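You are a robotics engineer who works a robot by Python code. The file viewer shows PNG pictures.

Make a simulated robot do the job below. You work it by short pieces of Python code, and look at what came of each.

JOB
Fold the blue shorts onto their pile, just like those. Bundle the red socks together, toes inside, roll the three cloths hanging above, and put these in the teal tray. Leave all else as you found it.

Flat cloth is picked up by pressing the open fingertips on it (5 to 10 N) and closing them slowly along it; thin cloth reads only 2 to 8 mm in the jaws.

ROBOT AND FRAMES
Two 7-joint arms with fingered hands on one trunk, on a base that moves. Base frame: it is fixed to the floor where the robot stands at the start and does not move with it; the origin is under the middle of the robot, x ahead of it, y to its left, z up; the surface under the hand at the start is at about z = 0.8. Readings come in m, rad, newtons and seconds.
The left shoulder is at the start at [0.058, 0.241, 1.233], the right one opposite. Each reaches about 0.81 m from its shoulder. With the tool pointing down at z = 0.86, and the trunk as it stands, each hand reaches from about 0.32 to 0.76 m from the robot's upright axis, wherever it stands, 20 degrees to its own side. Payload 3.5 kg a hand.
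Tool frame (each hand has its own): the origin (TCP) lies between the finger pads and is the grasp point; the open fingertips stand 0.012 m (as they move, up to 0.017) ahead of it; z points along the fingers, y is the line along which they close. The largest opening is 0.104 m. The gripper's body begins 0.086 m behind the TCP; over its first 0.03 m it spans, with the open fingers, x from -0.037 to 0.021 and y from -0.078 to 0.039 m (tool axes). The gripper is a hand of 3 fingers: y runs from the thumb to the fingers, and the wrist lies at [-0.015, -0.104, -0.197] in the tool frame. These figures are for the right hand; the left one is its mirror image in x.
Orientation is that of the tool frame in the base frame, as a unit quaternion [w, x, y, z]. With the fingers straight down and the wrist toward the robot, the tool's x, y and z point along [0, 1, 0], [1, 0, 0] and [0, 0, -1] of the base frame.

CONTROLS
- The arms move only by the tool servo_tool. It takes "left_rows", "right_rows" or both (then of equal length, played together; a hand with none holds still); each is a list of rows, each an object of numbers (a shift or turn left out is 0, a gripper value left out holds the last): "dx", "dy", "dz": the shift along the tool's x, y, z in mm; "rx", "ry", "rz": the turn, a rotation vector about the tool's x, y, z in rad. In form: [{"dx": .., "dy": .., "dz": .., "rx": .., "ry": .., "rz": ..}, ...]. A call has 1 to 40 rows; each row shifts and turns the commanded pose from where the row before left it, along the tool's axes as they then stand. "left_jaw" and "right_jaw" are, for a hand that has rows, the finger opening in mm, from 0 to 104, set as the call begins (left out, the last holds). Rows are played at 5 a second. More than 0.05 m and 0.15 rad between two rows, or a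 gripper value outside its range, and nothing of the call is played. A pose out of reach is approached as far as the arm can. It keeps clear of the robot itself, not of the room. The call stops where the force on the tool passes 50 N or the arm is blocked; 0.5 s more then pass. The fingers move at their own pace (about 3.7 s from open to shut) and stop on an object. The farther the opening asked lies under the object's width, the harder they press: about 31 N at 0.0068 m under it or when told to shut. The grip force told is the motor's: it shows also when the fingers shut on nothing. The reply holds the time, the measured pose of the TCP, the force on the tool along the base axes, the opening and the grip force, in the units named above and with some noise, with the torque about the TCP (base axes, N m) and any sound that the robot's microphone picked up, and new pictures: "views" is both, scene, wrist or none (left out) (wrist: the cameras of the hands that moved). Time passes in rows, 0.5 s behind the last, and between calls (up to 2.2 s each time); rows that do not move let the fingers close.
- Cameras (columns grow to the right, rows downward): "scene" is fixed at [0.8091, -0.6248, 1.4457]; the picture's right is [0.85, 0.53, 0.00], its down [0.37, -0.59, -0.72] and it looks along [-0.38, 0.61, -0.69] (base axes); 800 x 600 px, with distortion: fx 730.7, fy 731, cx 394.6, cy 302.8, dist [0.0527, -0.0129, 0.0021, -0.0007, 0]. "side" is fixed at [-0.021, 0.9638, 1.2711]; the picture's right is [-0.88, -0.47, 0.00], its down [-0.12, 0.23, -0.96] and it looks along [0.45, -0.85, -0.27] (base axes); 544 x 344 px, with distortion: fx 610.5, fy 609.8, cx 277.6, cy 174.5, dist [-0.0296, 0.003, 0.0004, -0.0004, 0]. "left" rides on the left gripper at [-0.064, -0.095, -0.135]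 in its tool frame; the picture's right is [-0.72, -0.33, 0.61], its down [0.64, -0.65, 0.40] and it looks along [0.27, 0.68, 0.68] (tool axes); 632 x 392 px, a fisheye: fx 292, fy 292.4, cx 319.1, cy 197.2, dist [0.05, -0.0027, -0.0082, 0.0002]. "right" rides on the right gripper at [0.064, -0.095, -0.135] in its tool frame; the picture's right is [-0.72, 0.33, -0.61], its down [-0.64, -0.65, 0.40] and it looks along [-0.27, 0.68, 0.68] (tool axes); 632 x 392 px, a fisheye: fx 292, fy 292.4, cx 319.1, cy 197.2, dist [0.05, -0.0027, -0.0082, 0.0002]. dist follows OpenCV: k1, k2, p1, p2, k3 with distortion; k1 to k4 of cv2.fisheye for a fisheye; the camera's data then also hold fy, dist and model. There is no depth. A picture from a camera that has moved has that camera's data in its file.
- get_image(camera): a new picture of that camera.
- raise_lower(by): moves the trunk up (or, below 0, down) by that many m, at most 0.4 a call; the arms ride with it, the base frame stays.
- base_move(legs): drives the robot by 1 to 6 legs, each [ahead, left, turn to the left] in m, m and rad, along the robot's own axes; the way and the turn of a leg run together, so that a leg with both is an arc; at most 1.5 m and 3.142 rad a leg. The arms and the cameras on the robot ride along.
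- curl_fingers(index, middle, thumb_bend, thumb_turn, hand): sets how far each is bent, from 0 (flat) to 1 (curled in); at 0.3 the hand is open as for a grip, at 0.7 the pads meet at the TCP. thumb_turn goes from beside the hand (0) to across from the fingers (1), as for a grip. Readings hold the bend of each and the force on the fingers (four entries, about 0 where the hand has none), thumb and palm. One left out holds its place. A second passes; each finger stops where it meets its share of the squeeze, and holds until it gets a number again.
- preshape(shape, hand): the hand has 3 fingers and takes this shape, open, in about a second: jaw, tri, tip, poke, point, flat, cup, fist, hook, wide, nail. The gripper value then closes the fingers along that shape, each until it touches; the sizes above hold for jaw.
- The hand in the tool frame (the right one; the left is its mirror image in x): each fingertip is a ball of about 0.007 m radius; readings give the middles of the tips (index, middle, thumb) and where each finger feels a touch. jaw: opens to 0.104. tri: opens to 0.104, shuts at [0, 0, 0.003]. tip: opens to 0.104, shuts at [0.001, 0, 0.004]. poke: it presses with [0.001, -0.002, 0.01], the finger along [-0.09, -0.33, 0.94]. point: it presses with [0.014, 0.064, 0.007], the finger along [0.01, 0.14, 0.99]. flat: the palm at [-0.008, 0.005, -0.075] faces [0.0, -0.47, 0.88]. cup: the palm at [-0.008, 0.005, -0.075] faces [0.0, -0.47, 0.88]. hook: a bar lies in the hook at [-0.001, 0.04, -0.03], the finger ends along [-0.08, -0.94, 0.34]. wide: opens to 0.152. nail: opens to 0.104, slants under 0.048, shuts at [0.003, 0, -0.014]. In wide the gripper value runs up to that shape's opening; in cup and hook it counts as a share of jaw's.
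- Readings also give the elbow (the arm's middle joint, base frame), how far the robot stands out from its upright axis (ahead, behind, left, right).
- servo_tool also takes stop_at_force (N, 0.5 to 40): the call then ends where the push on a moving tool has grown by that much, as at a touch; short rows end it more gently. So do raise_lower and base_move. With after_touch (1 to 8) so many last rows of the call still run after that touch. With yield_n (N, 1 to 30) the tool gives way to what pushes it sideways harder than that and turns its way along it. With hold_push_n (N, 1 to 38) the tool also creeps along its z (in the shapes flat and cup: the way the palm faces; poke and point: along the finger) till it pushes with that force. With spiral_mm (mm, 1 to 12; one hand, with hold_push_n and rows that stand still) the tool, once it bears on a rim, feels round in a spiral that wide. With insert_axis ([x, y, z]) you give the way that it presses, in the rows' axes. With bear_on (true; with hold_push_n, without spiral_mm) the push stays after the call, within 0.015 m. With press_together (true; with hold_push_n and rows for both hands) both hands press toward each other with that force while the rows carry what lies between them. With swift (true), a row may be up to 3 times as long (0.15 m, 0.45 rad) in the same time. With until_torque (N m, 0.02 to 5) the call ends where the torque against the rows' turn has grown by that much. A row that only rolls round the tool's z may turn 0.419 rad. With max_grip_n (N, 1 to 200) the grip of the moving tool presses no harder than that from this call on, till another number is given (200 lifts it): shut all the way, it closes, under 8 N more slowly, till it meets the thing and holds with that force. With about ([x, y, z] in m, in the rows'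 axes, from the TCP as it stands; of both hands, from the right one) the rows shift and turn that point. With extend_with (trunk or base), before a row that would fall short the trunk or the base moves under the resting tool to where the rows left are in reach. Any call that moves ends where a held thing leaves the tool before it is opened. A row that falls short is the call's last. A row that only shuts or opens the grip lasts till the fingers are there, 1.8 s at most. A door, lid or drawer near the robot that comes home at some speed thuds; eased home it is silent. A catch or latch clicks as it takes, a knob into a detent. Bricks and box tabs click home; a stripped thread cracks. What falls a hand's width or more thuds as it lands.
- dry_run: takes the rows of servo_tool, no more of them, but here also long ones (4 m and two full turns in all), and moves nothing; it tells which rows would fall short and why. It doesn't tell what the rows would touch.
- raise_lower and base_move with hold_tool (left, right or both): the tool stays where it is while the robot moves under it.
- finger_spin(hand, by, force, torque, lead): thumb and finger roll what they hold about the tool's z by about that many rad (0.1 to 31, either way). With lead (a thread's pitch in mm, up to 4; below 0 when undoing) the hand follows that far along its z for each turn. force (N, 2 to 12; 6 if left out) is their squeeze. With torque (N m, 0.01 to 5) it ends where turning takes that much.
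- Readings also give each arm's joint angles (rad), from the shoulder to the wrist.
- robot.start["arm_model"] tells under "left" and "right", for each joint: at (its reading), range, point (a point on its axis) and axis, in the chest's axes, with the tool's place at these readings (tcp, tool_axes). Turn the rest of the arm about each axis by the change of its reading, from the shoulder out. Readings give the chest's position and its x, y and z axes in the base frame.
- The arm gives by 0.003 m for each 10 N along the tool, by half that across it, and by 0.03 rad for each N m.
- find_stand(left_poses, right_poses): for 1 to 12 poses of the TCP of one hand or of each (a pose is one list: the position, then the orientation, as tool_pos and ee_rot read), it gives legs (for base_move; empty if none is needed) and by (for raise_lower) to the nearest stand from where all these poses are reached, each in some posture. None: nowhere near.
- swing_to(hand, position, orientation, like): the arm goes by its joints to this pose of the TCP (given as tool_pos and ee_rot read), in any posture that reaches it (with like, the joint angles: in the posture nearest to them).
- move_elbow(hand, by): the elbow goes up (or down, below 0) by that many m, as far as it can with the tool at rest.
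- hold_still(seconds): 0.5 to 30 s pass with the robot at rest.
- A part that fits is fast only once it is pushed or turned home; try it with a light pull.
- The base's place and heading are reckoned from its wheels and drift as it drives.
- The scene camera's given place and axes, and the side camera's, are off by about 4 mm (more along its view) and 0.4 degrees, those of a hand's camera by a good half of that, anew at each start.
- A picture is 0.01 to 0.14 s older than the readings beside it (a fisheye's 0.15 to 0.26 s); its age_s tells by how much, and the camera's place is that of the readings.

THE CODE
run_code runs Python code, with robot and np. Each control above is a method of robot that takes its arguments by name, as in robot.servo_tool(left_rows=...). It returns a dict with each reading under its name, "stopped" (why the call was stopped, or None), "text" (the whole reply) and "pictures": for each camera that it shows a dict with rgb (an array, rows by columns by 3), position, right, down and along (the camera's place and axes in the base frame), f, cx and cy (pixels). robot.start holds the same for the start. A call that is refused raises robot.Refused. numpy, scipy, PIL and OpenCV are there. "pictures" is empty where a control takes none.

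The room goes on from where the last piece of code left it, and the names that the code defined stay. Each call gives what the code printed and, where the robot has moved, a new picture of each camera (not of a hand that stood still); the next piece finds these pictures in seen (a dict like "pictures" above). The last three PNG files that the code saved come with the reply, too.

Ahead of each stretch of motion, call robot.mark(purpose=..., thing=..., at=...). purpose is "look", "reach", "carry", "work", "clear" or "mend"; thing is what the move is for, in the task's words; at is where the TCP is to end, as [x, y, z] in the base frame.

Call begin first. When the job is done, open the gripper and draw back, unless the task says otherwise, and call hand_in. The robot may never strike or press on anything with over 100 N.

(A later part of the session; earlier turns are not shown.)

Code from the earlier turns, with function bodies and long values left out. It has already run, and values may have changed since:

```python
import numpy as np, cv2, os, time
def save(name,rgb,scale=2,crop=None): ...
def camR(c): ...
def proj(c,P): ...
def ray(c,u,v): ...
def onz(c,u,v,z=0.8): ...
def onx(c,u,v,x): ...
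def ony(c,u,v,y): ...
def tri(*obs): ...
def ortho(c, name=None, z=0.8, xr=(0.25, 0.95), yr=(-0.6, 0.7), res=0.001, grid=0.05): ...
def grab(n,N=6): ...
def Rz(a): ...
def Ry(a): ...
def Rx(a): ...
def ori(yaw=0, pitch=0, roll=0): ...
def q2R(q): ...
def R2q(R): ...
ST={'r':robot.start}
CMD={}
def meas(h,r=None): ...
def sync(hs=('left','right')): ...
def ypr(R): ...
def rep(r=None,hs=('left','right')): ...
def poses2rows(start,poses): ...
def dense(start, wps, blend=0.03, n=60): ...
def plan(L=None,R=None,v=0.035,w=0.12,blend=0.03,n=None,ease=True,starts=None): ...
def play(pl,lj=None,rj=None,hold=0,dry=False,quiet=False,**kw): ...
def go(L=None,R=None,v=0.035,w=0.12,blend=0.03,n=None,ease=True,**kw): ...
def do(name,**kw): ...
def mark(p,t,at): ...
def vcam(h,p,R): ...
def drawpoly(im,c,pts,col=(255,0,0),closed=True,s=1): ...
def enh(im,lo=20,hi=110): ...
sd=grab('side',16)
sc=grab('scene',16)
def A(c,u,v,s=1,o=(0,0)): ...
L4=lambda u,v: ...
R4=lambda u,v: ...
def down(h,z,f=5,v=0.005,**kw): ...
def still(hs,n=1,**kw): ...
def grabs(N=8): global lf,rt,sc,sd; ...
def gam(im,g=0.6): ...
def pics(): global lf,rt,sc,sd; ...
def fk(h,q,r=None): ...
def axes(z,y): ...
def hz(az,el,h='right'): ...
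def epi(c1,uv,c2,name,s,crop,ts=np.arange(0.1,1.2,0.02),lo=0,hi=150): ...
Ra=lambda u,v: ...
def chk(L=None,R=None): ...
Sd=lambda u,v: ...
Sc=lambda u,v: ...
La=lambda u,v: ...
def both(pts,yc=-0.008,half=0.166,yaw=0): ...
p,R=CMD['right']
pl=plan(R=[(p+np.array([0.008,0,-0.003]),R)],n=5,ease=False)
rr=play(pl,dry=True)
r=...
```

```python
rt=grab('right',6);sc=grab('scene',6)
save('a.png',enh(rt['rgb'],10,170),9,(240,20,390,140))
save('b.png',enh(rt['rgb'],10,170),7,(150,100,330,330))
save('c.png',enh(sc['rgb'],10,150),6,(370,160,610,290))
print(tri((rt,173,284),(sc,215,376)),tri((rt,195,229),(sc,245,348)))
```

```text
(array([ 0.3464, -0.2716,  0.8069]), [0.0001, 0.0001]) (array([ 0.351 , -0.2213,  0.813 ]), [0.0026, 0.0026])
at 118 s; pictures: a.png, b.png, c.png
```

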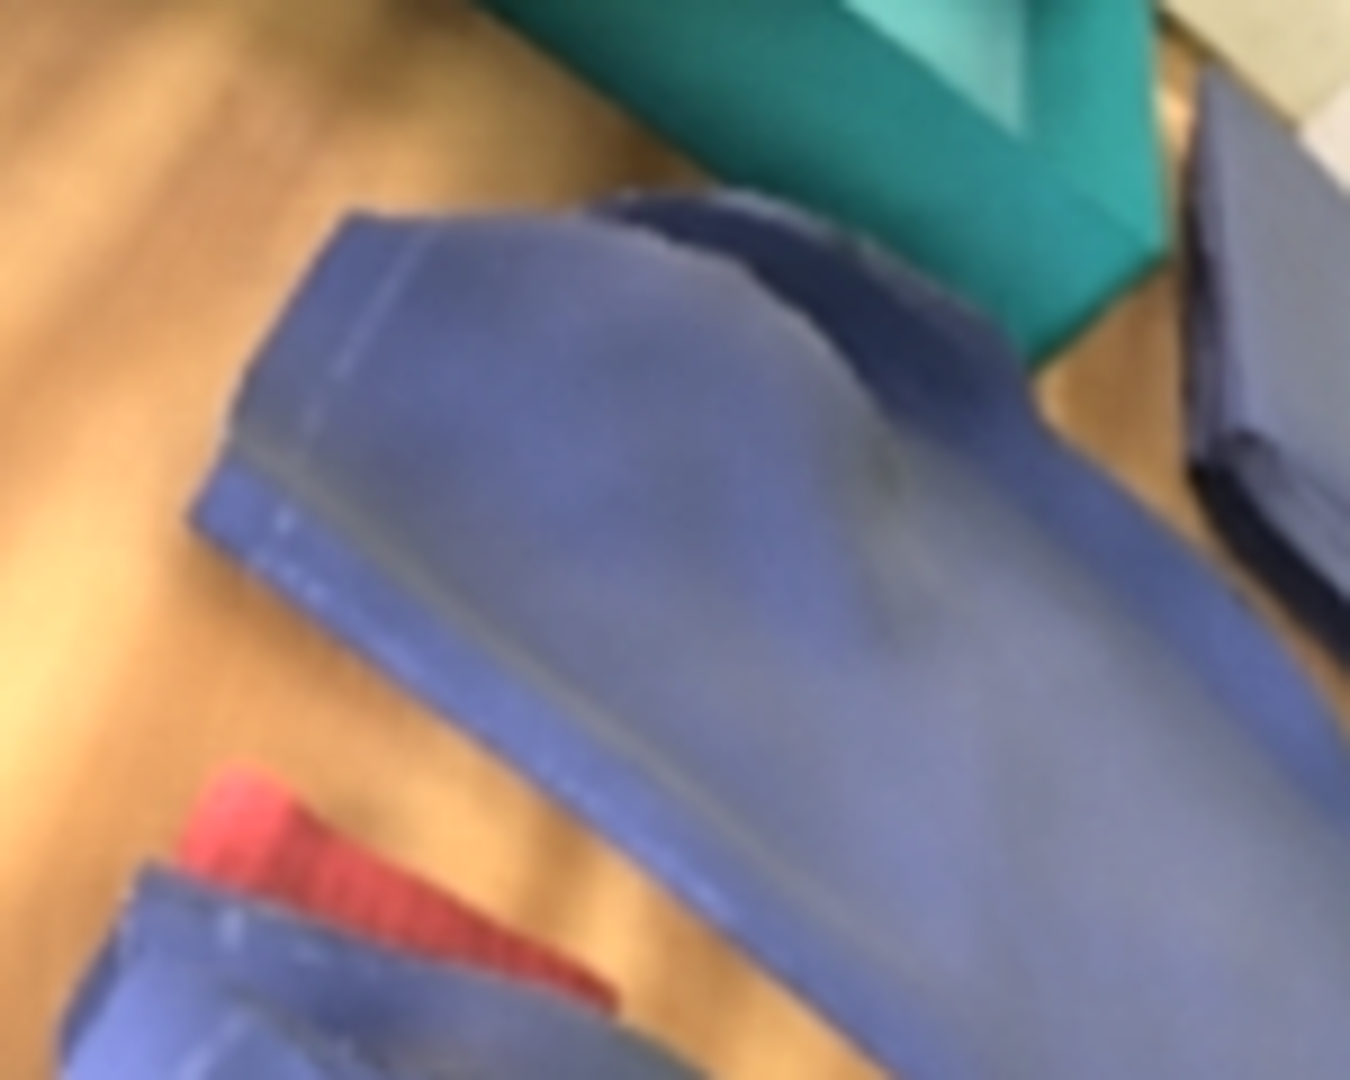

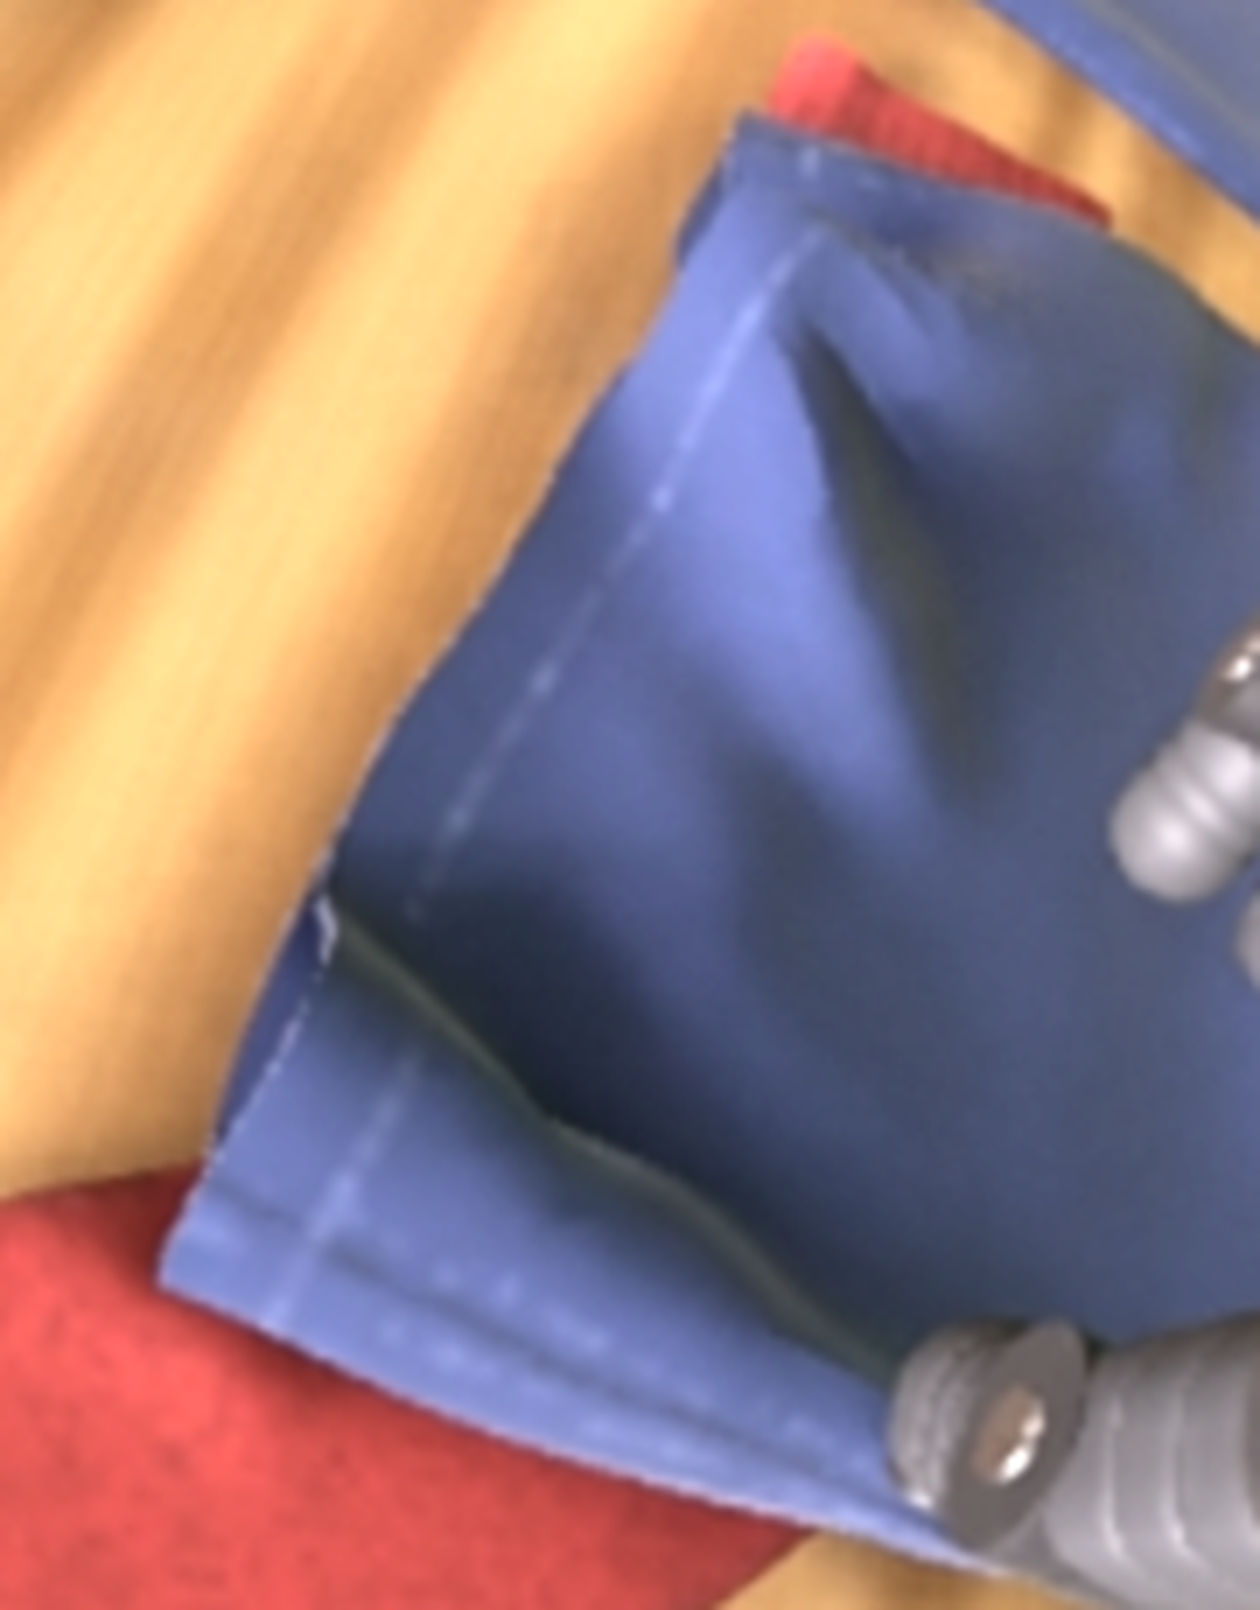

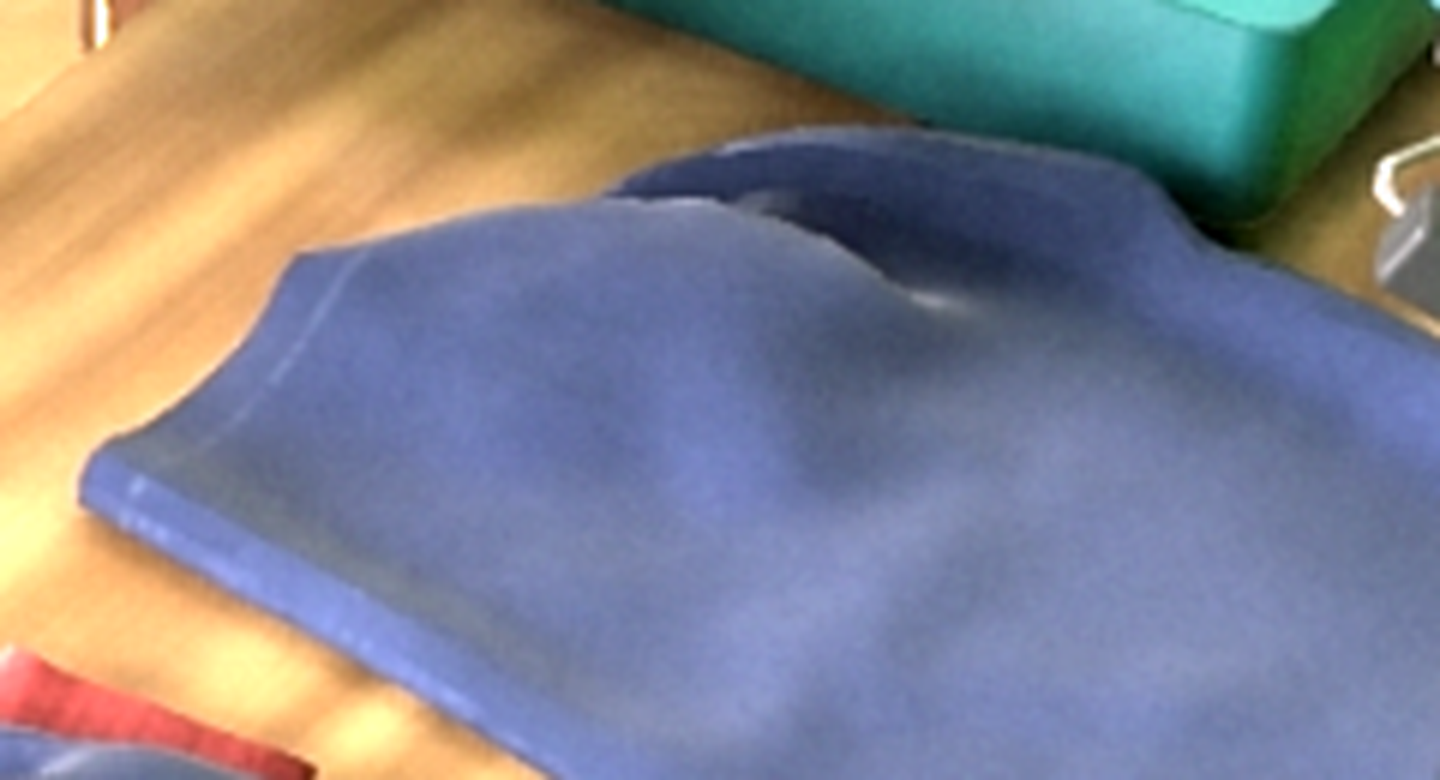

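```python
mark('reach','blue shorts, right hem',(0.368,-0.252,0.818))
r=go(R=[((0.368,-0.252,0.87),ori(80)),((0.368,-0.252,0.8185),ori(80))],rj=56,v=0.025)
r=still('right',2,rj=0);print(r['right_fingertips'])
```

```text
t 119.5 stopped: None
  right [ 0.3685 -0.252   0.818 ] ypr [80.  -0.   0.2] err [ 0.5  0.  -0.5] F [-0.4, -0.3, 0.1] gap 0.0548 grip 0.0 ff [0.0, 0.1, 0.0, 0.0, 0.0, 0.0] q [ 0.98  1.36 -1.67  2.13  1.55 -0.5  -0.89]
   ["right joints allow a turn about the tool's z of: [0.175, -3.84]"]
t 122.5 stopped: None
  right [ 0.3686 -0.2519  0.8193] ypr [80.  -0.1  0.2] err [0.6 0.1 0.8] F [0.6, 0.4, 2.9] gap 0.0 grip 31.5 ff [0.0, 0.0, 0.1, 0.1, 0.1, 0.0] q [ 0.98  1.37 -1.67  2.13  1.55 -0.5  -0.89]
   ["right joints allow a turn about the tool's z of: [0.175, -3.84]"]
[[0.0072, 0.0025, 0.0035], [-0.0104, -0.0003, 0.0035], [0.0009, -0.0108, 0.0035]]
at 123 s; pictures: scene, right, side
```

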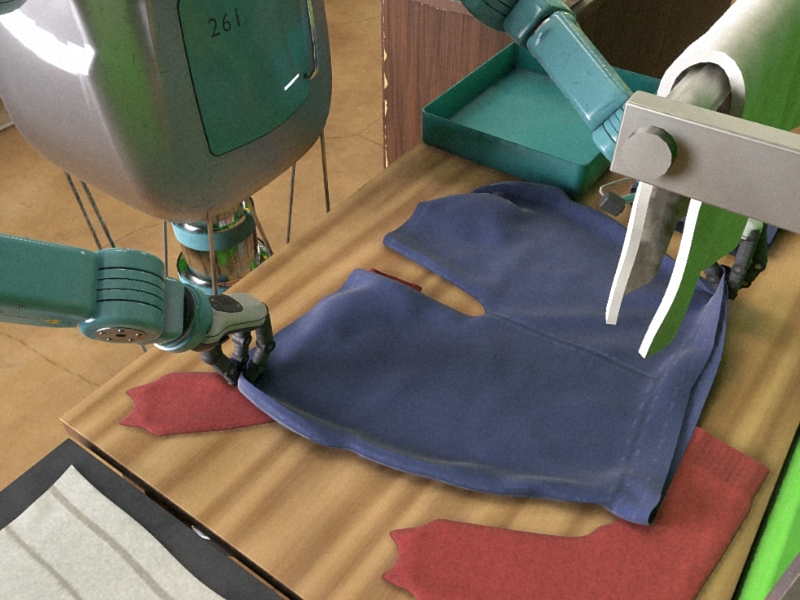

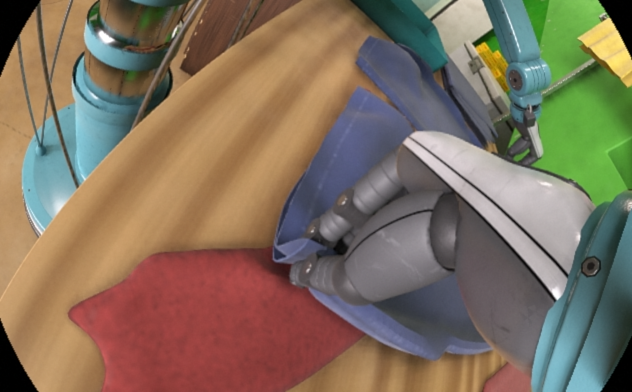

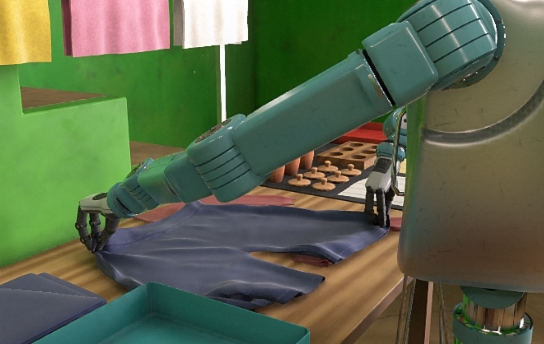

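```python
mark('work','blue shorts, right hem',(0.366,-0.276,0.826))
r=go(R=[((0.366,-0.276,0.826),ori(80))],n=3,ease=False)
mark('reach','blue shorts, left hem',(0.42,0.05,0.92))
p,R=CMD['right']
pl={'right':[(p,R)]*4}
pl['right']+=plan(R=[(p+np.array([0,-0.005,0.08]),R),((0.45,0.03,0.92),ori(65,10))],v=0.035)['right']
rr=play(pl,dry=True)
if 'every row' in rr['text']:
    r=play(pl,rj=50);print(r['right_elbow'])
    pics()
    ortho(sc,'o1.png',z=0.805,xr=(0.25,0.92),yr=(-0.42,0.35),res=0.0006)
    save('a.png',enh(rt['rgb'],10,170),4,(100,40,420,340))
```

```text
t 123.5 stopped: None
  right [ 0.3666 -0.2754  0.8261] ypr [80.  -0.   0.1] err [0.6 0.6 0.1] F [0.8, 1.2, -0.8] gap 0.0 grip 30.7 ff [0.1, 0.0, 0.1, 0.0, 0.1, 0.0] q [ 0.98  1.44 -1.65  2.12  1.7  -0.52 -1.05]
   ["right joints allow a turn about the tool's z of: [0.175, -3.665]"]
dry 17 every row is in reach
right fingertips at the last pose, as now bent (base frame): [[0.445, 0.036, 0.916], [0.46, 0.025, 0.916], [0.446, 0.023, 0.914]]
t 128.2 stopped: None
  right [0.4498 0.0302 0.9198] ypr [65.2  9.9  0.2] err [-0.2  0.2 -0.2] F [-0.1, -0.5, -0.4] gap 0.0503 grip 0.1 ff [0.1, 0.0, 0.0, 0.1, 0.0, 0.1] q [ 1.05  0.56 -1.42  2.15  0.68 -0.93  0.48]
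   ["right joints allow a turn about the tool's z of: [1.396, -3.665]"]
[0.368, -0.377, 1.079]
at 128 s; pictures: scene, right, side, o1.png, a.png
```

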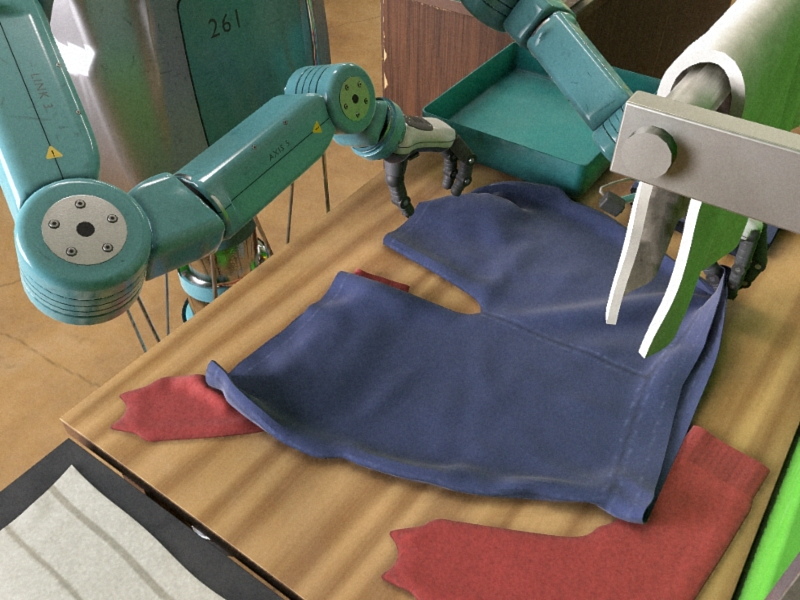

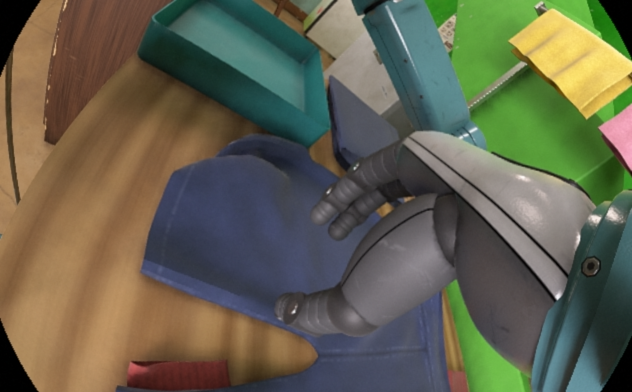

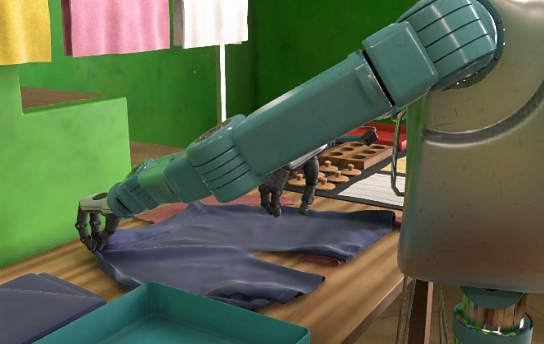

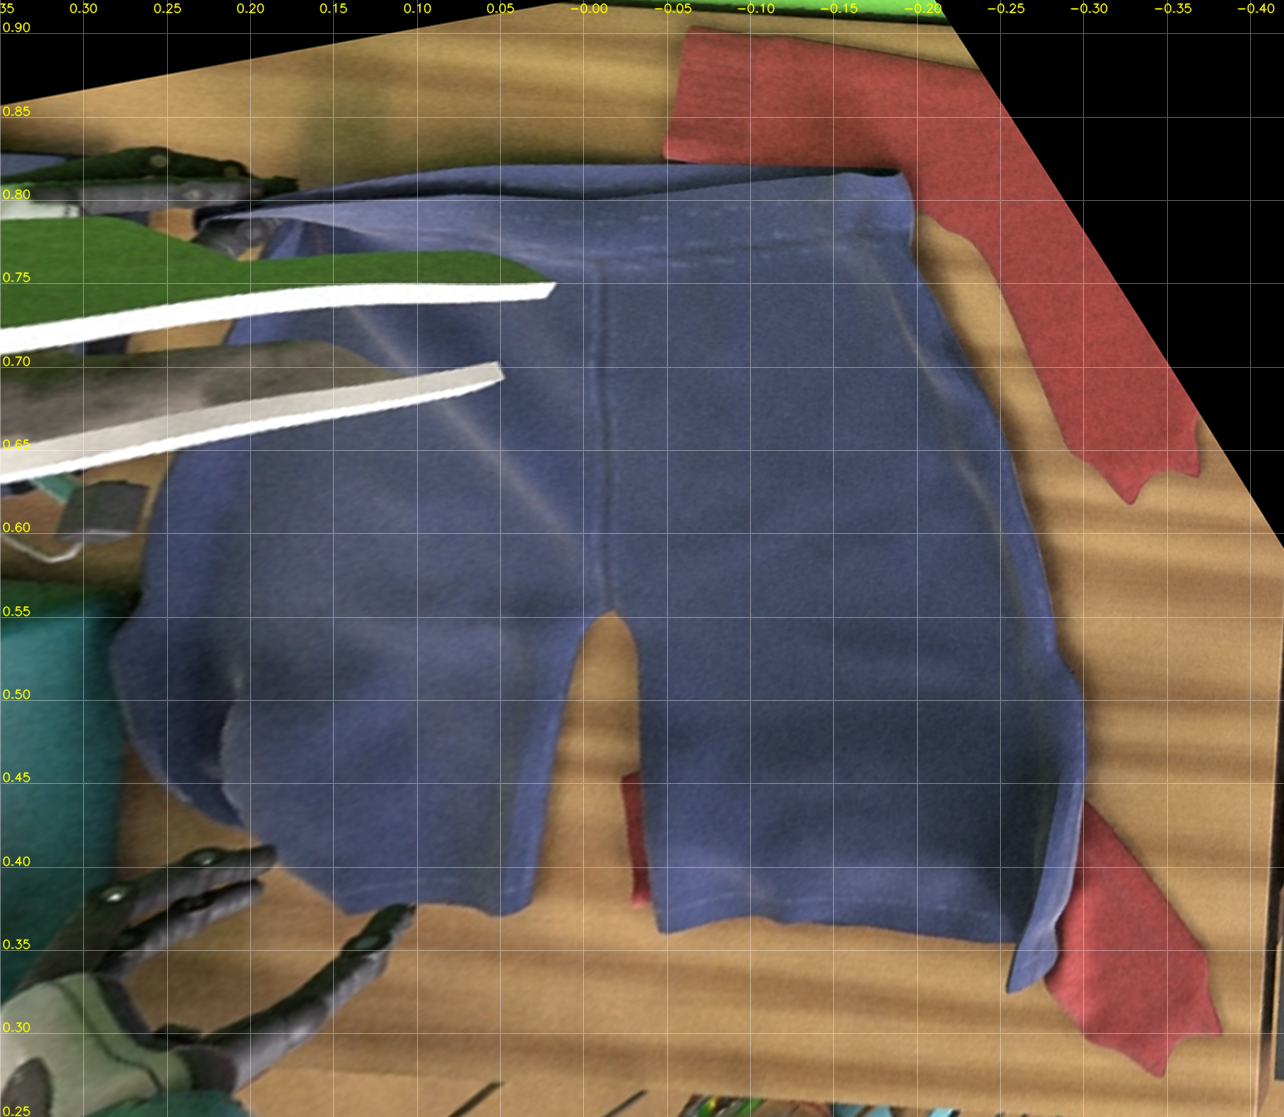

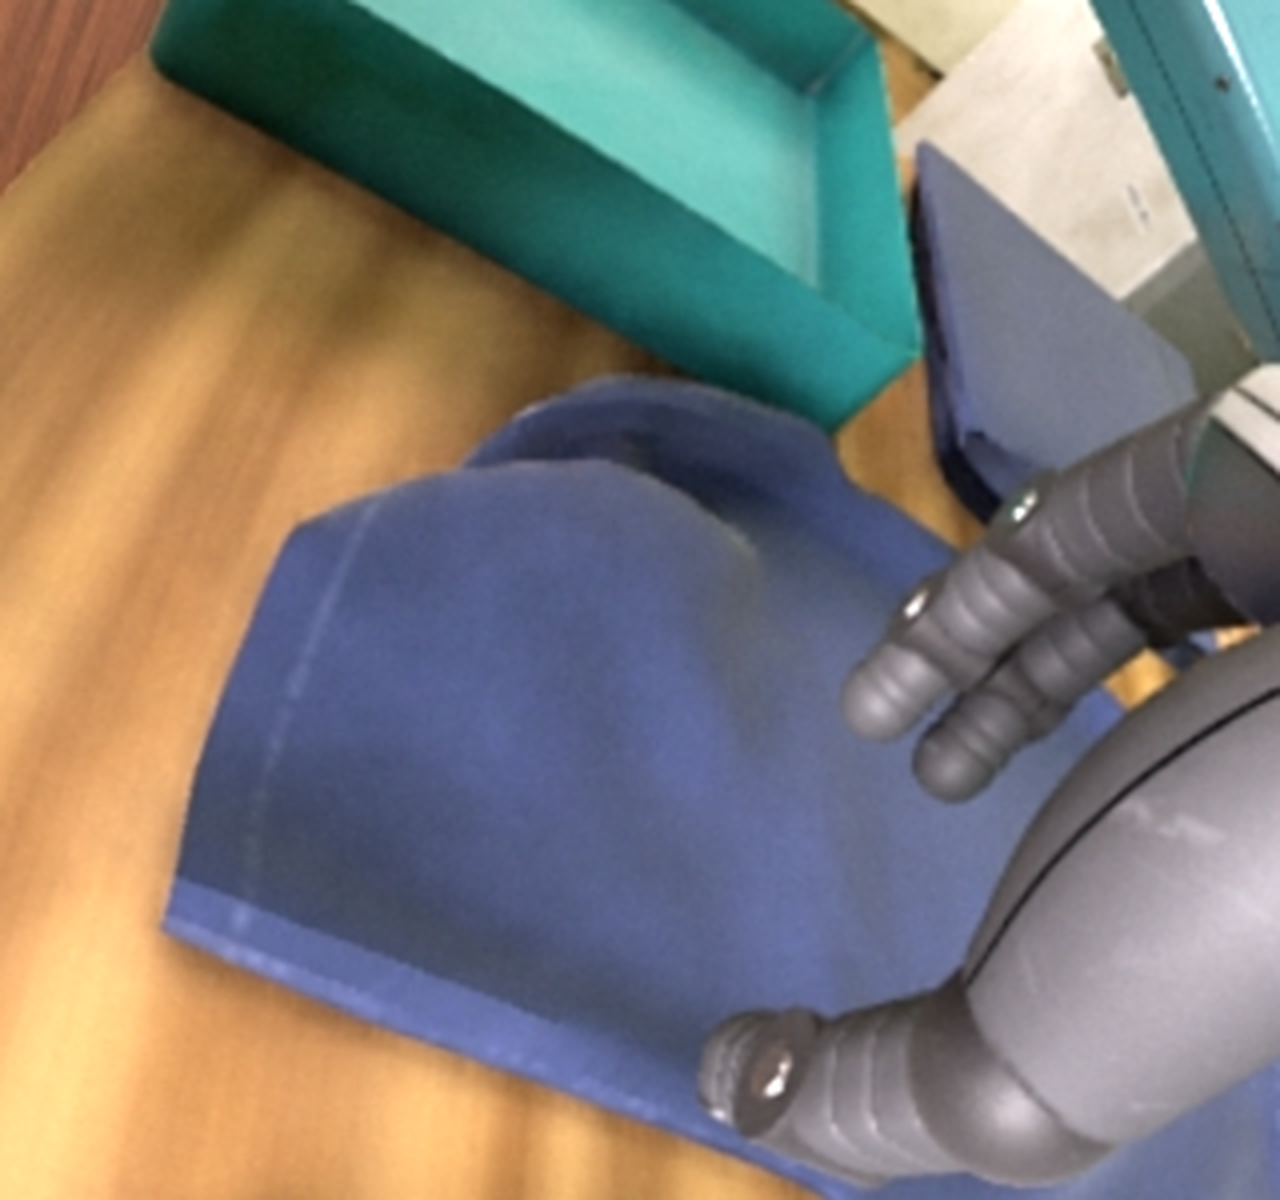

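```python
sd=grab('side',6);rt=grab('right',6);sc=grab('scene',6)
save('a.png',enh(sd['rgb'],10,140),9,(170,240,340,330))
save('b.png',enh(rt['rgb'],10,120),12,(200,120,320,200))
ortho(rt,'o1.png',z=0.815,xr=(0.32,0.6),yr=(0.0,0.32),res=0.0003,grid=0.02)
print(tri((rt,216,157),(sc,471,192)),tri((rt,252,134),(sc,510,181)),tri((rt,305,148),(sc,559,188)),tri((rt,248,155),(sc,485,193)))
```

```text
(array([0.4248, 0.2004, 0.8041]), [0.0035, 0.0035]) (array([0.4643, 0.2554, 0.8109]), [0.001, 0.001]) (array([0.5408, 0.2569, 0.8281]), [0.0032, 0.0032]) (array([0.453 , 0.1943, 0.8239]), [0.0033, 0.0033])
at 128 s; pictures: a.png, b.png, o1.png
```

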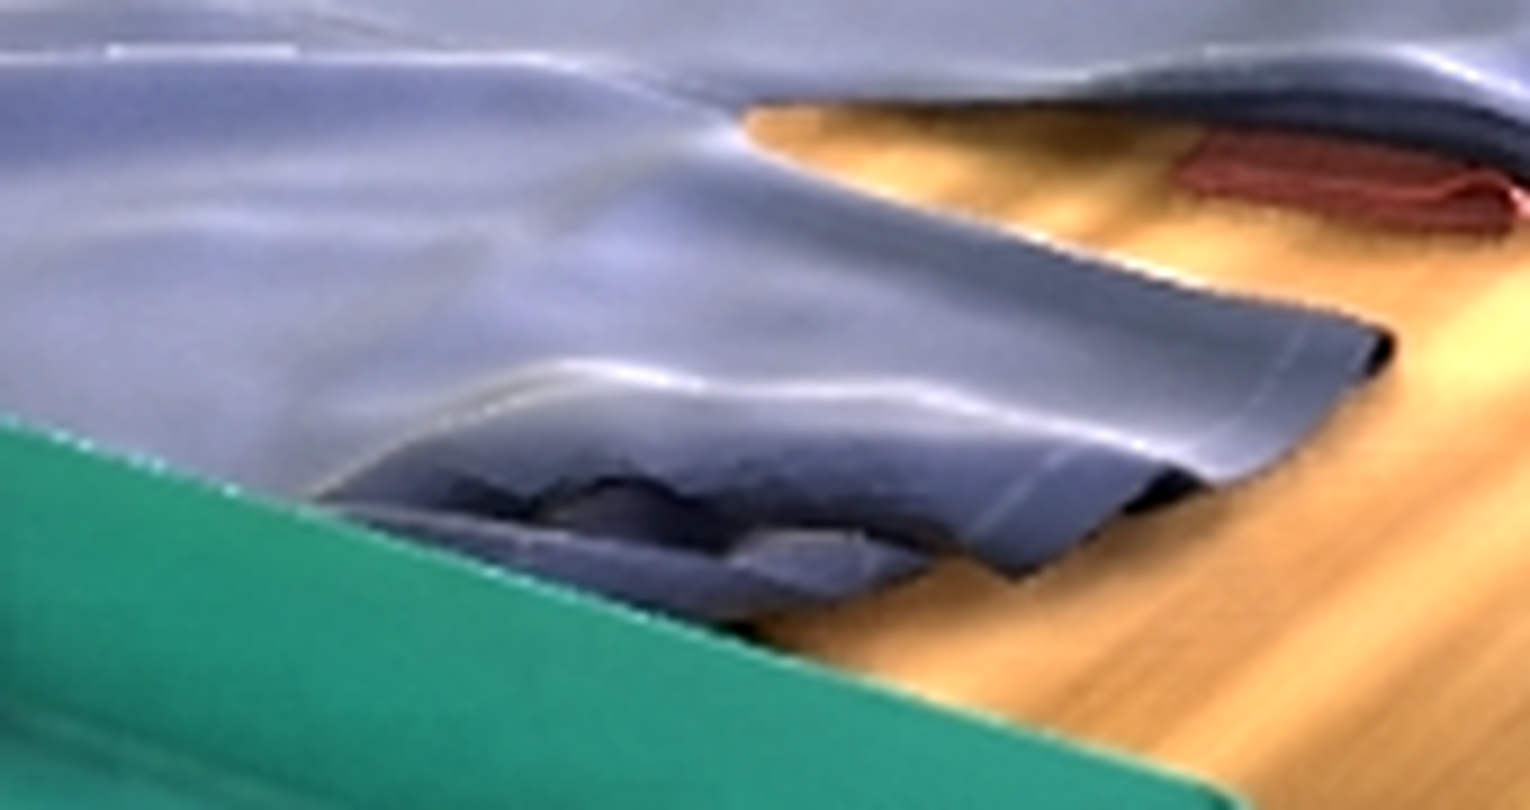

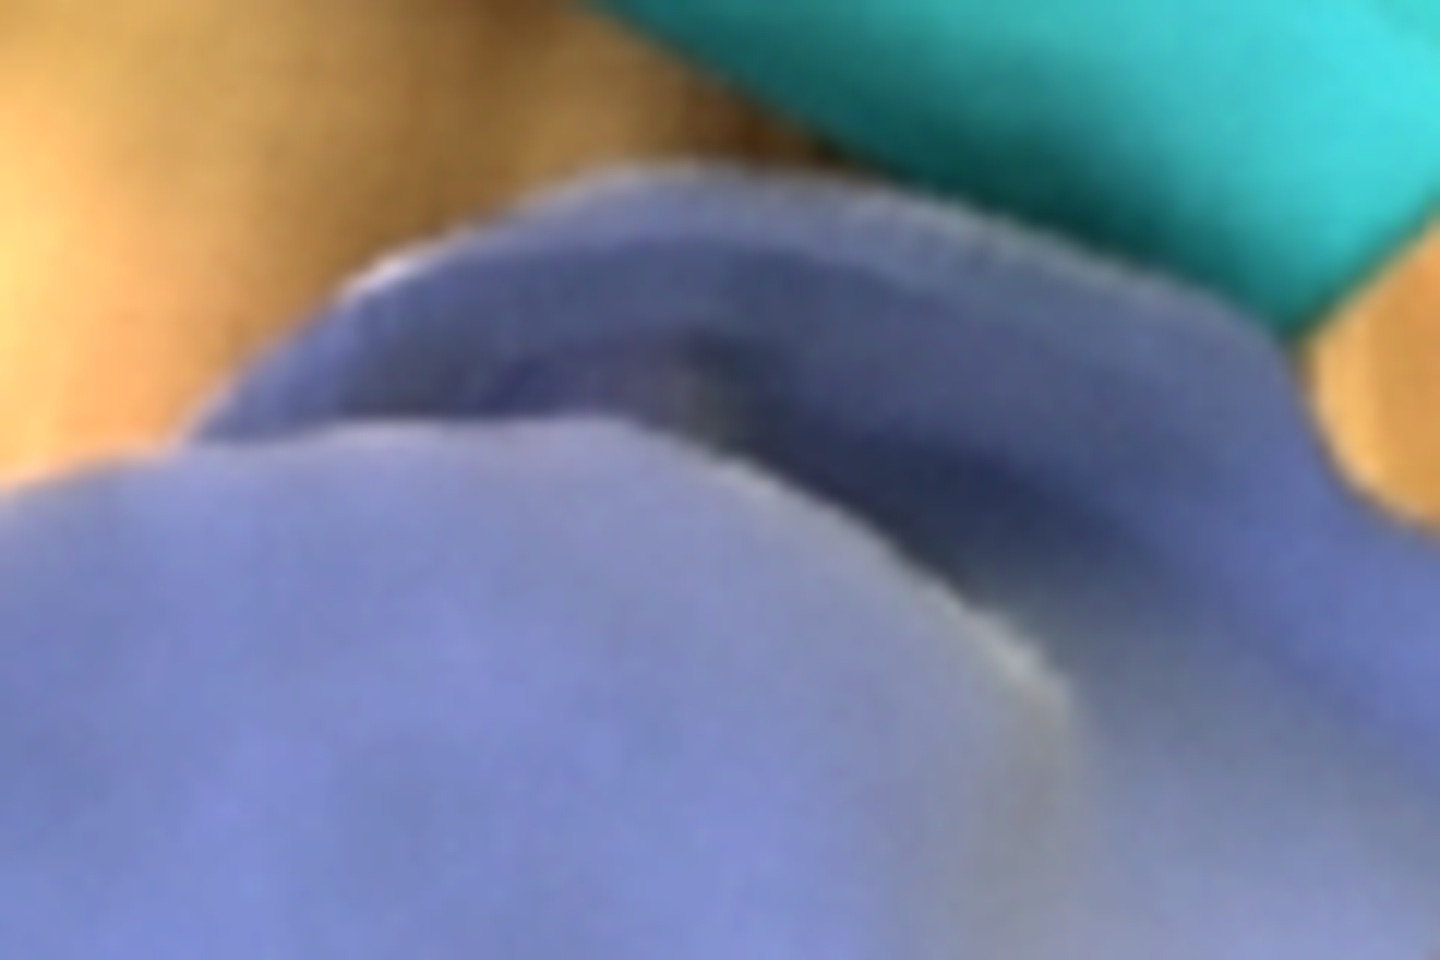

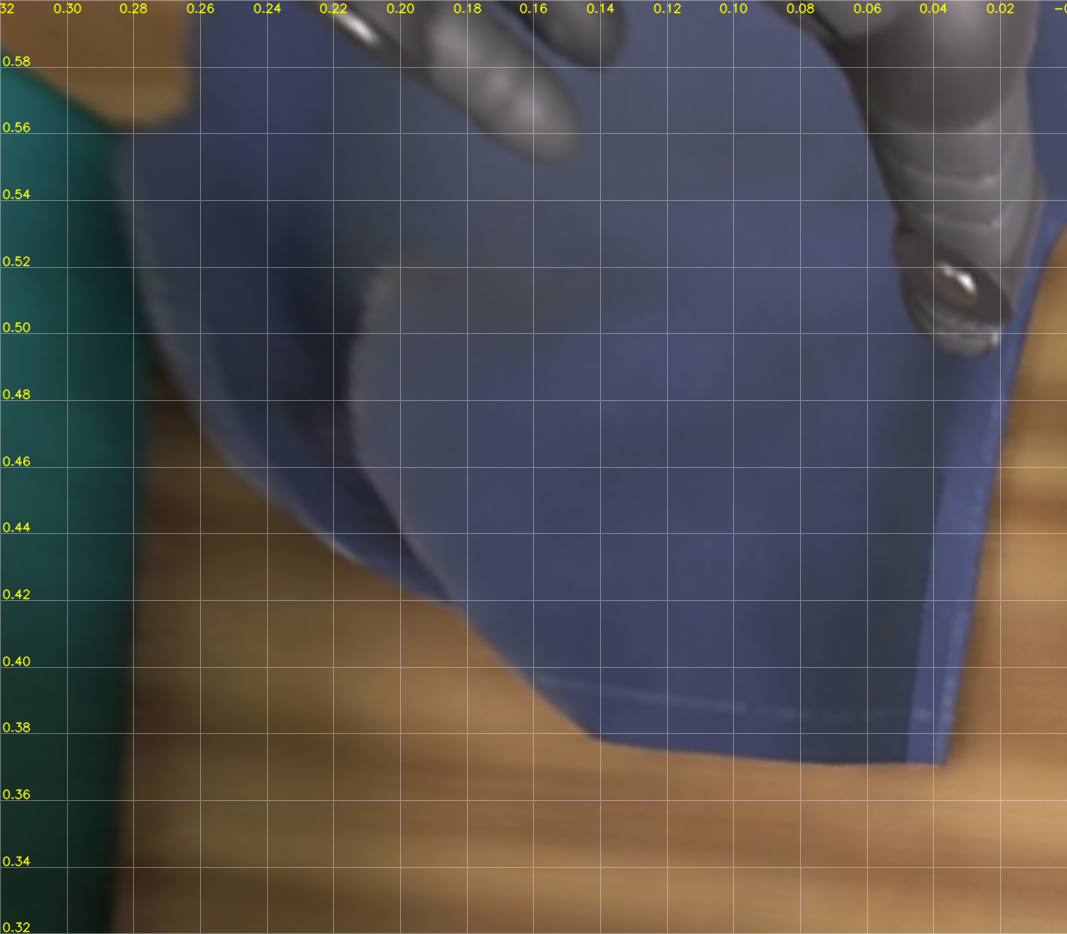

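```python
pg=np.array([0.458,0.234,0.814])
mark('reach','blue shorts, left side seam',pg)
for yw in (120,110):
    pl=plan(R=[((0.456,0.225,0.89),ori(yw,3)),(pg+[0,0,0.035],ori(yw,3))],v=0.035)
    pl2={'right':pl['right']+[(pg,ori(yw,3))]}
    rr=play(pl2,dry=True)
    if 'every row' in rr['text']: break
if 'every row' in rr['text']:
    r=play(pl,rj=32);print(r['right_elbow'])
    pics()
    ortho(rt,'o1.png',z=0.815,xr=(0.32,0.6),yr=(0.08,0.34),res=0.0003,grid=0.02)
    save('a.png',enh(sd['rgb'],10,140),7,(150,200,340,340))
```

```text
dry 12 right hand would fall short: row 11, 12 (row 11: joint 2 at its end (1 is at the shoulder); short by 0.013 m and 0.0 rad; the last pose is in reach with the trunk moved by -0.05 m; with extend_with the robot looks for a place from which the rows are in reach)
right fingertips at the last pose, as now bent (base frame): [[0.436, 0.259, 0.811], [0.451, 0.268, 0.811], [0.474, 0.206, 0.809]]
dry 10 every row is in reach
right fingertips at the last pose, as now bent (base frame): [[0.441, 0.262, 0.811], [0.457, 0.269, 0.811], [0.469, 0.203, 0.809]]
t 130.7 stopped: None
  right [0.458  0.2342 0.8484] ypr [110.1   3.1  -0.1] err [ 0.   0.2 -0.6] F [0.1, -0.1, 0.4] gap 0.0322 grip 0.0 ff [0.0, 0.1, 0.1, 0.0, 0.0, 0.1] q [ 1.15 -0.34 -1.5   0.82  1.6  -0.94 -0.97]
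   ["right joints allow a turn about the tool's z of: [1.571, 0.0]"]
[0.385, -0.112, 1.097]
at 131 s; pictures: scene, right, side, o1.png, a.png
```

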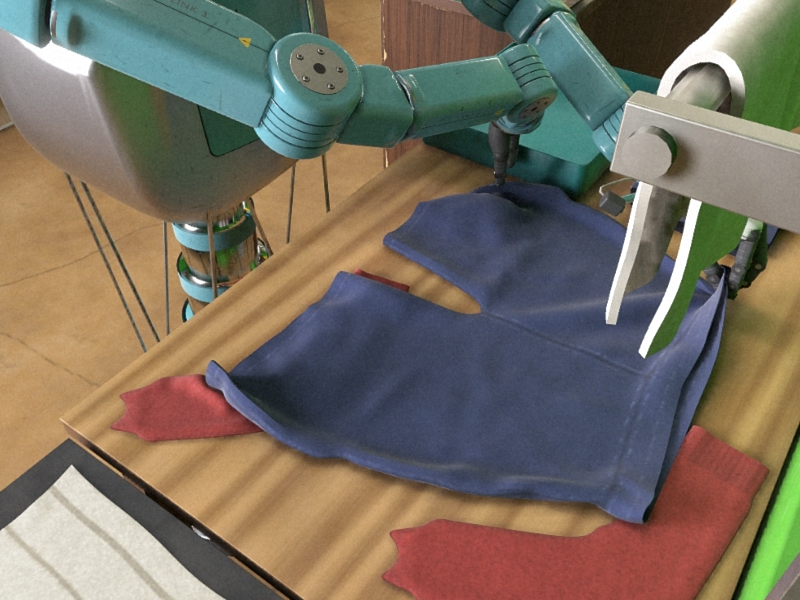

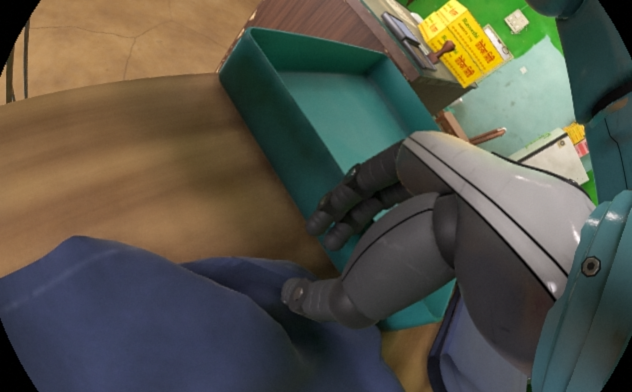

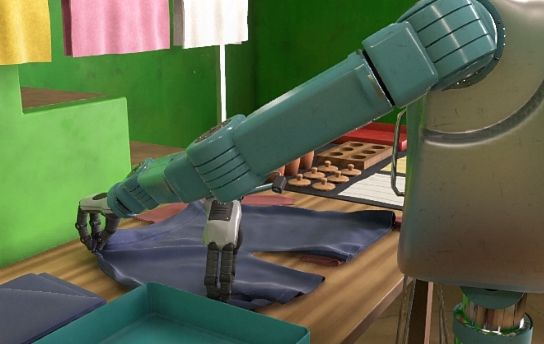

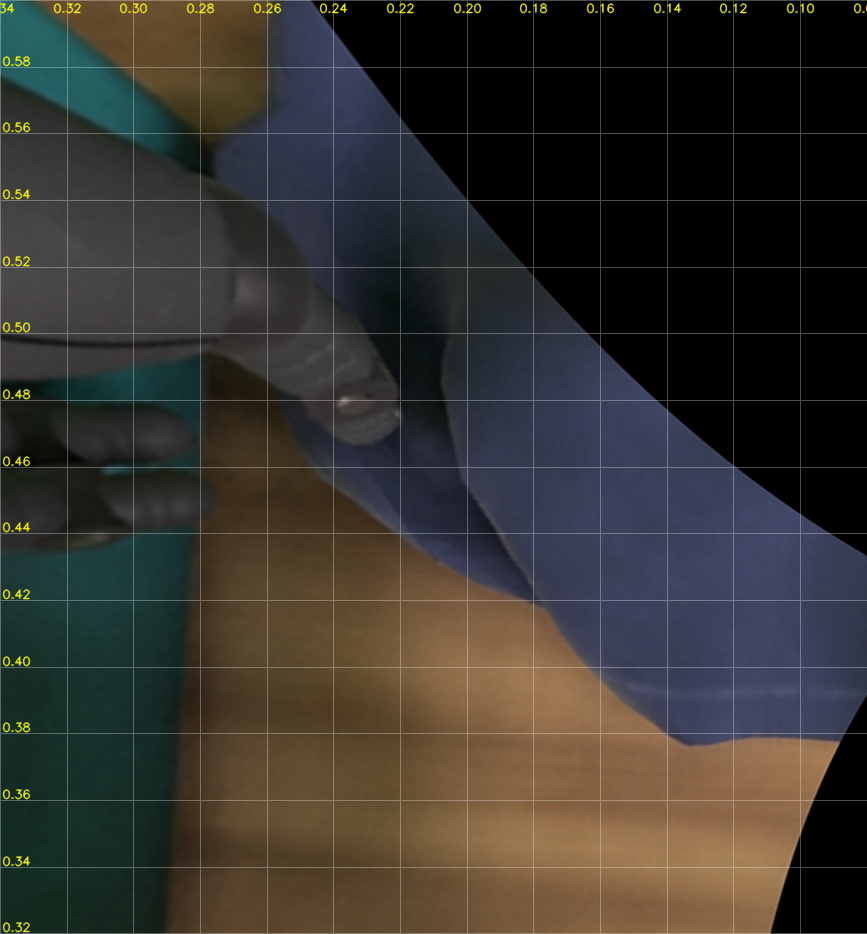

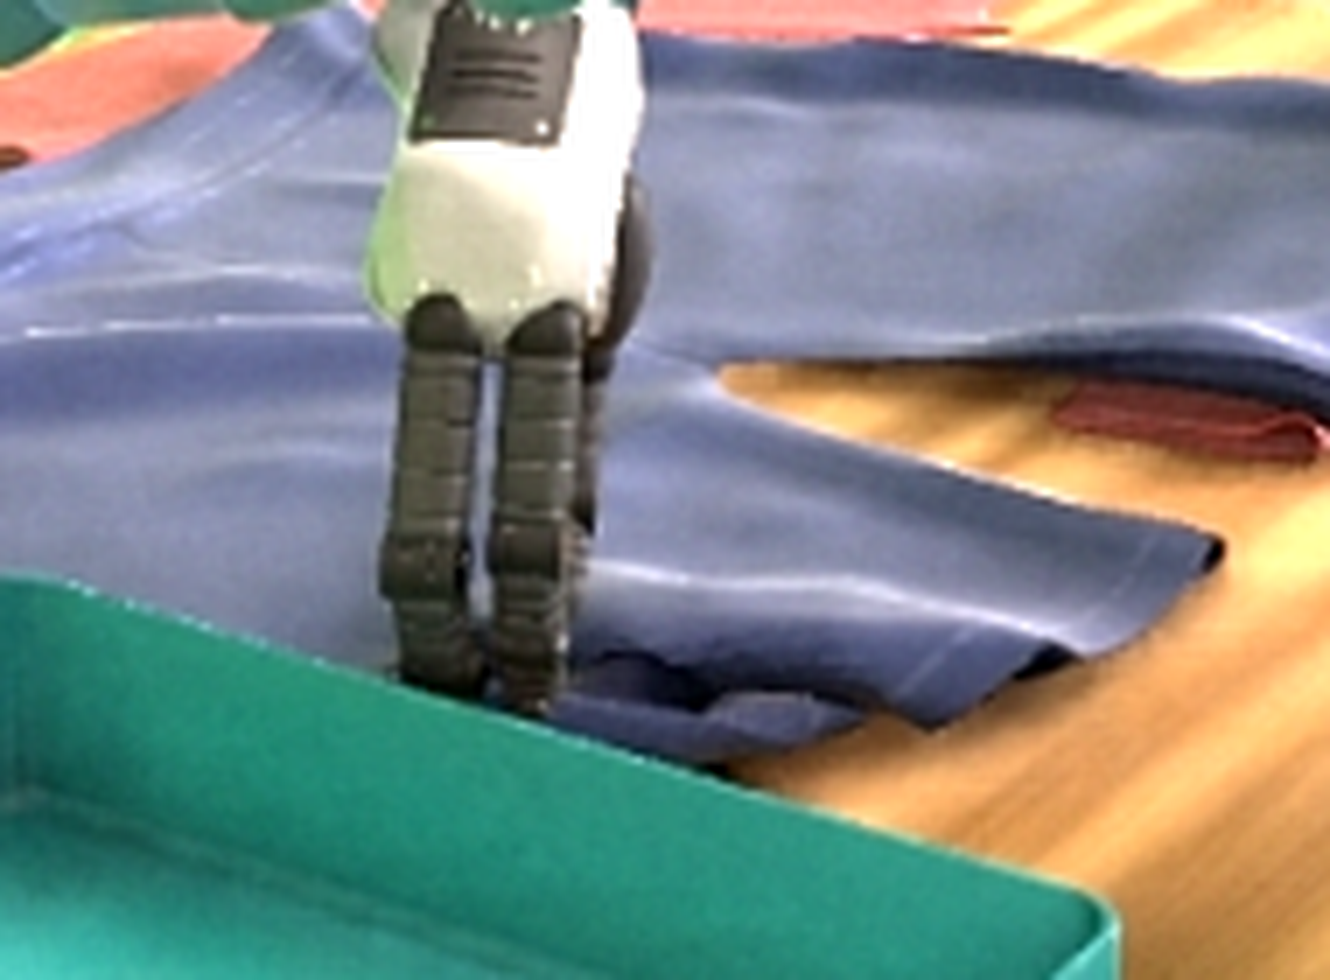

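```python
p,R=CMD['right']
r=go(R=[((0.457,0.232,0.825),R)],n=1,quiet=True)
r=down('right',0.8125,6,v=0.004)
r=still('right',1,rj=0);print(r['right_fingertips'])
```

```text
t 132.9 stopped: stopped in row 4 (right hand): the force on the tool changed by as much as was asked; the commanded pose now lies on the row's line, as far along as the tool got
  right [0.4568 0.2325 0.8163] ypr [110.1   3.   -0.1] err [-0.2  0.5  3.8] F [0.1, -0.9, 1.9] gap 0.0333 grip 0.1 ff [0.1, 0.0, 0.0, 0.0, 0.0, 0.1] q [ 1.08 -0.39 -1.48  0.69  1.6  -0.92 -1.08]
   ["right joints allow a turn about the tool's z of: [0.349, 0.0]", "stopped in row 4 (right hand): the force on the tool changed by as much as was asked; the commanded pose now lies on the row's line, as far along as the tool got"]
t 135.2 stopped: None
  right [0.4571 0.232  0.8163] ypr [110.1   3.   -0.1] err [ 0.3 -0.5  0. ] F [0.1, -0.9, 2.4] gap 0.0 grip 31.0 ff [0.1, 0.1, 0.0, 0.0, 0.1, 0.0] q [ 1.08 -0.38 -1.48  0.69  1.6  -0.92 -1.08]
   ["right joints allow a turn about the tool's z of: [0.349, 0.0]"]
[[0.0071, 0.0059, 0.0045], [-0.0104, 0.0032, 0.0045], [0.0, -0.0058, 0.0046]]
at 135 s; pictures: scene, right, side
```

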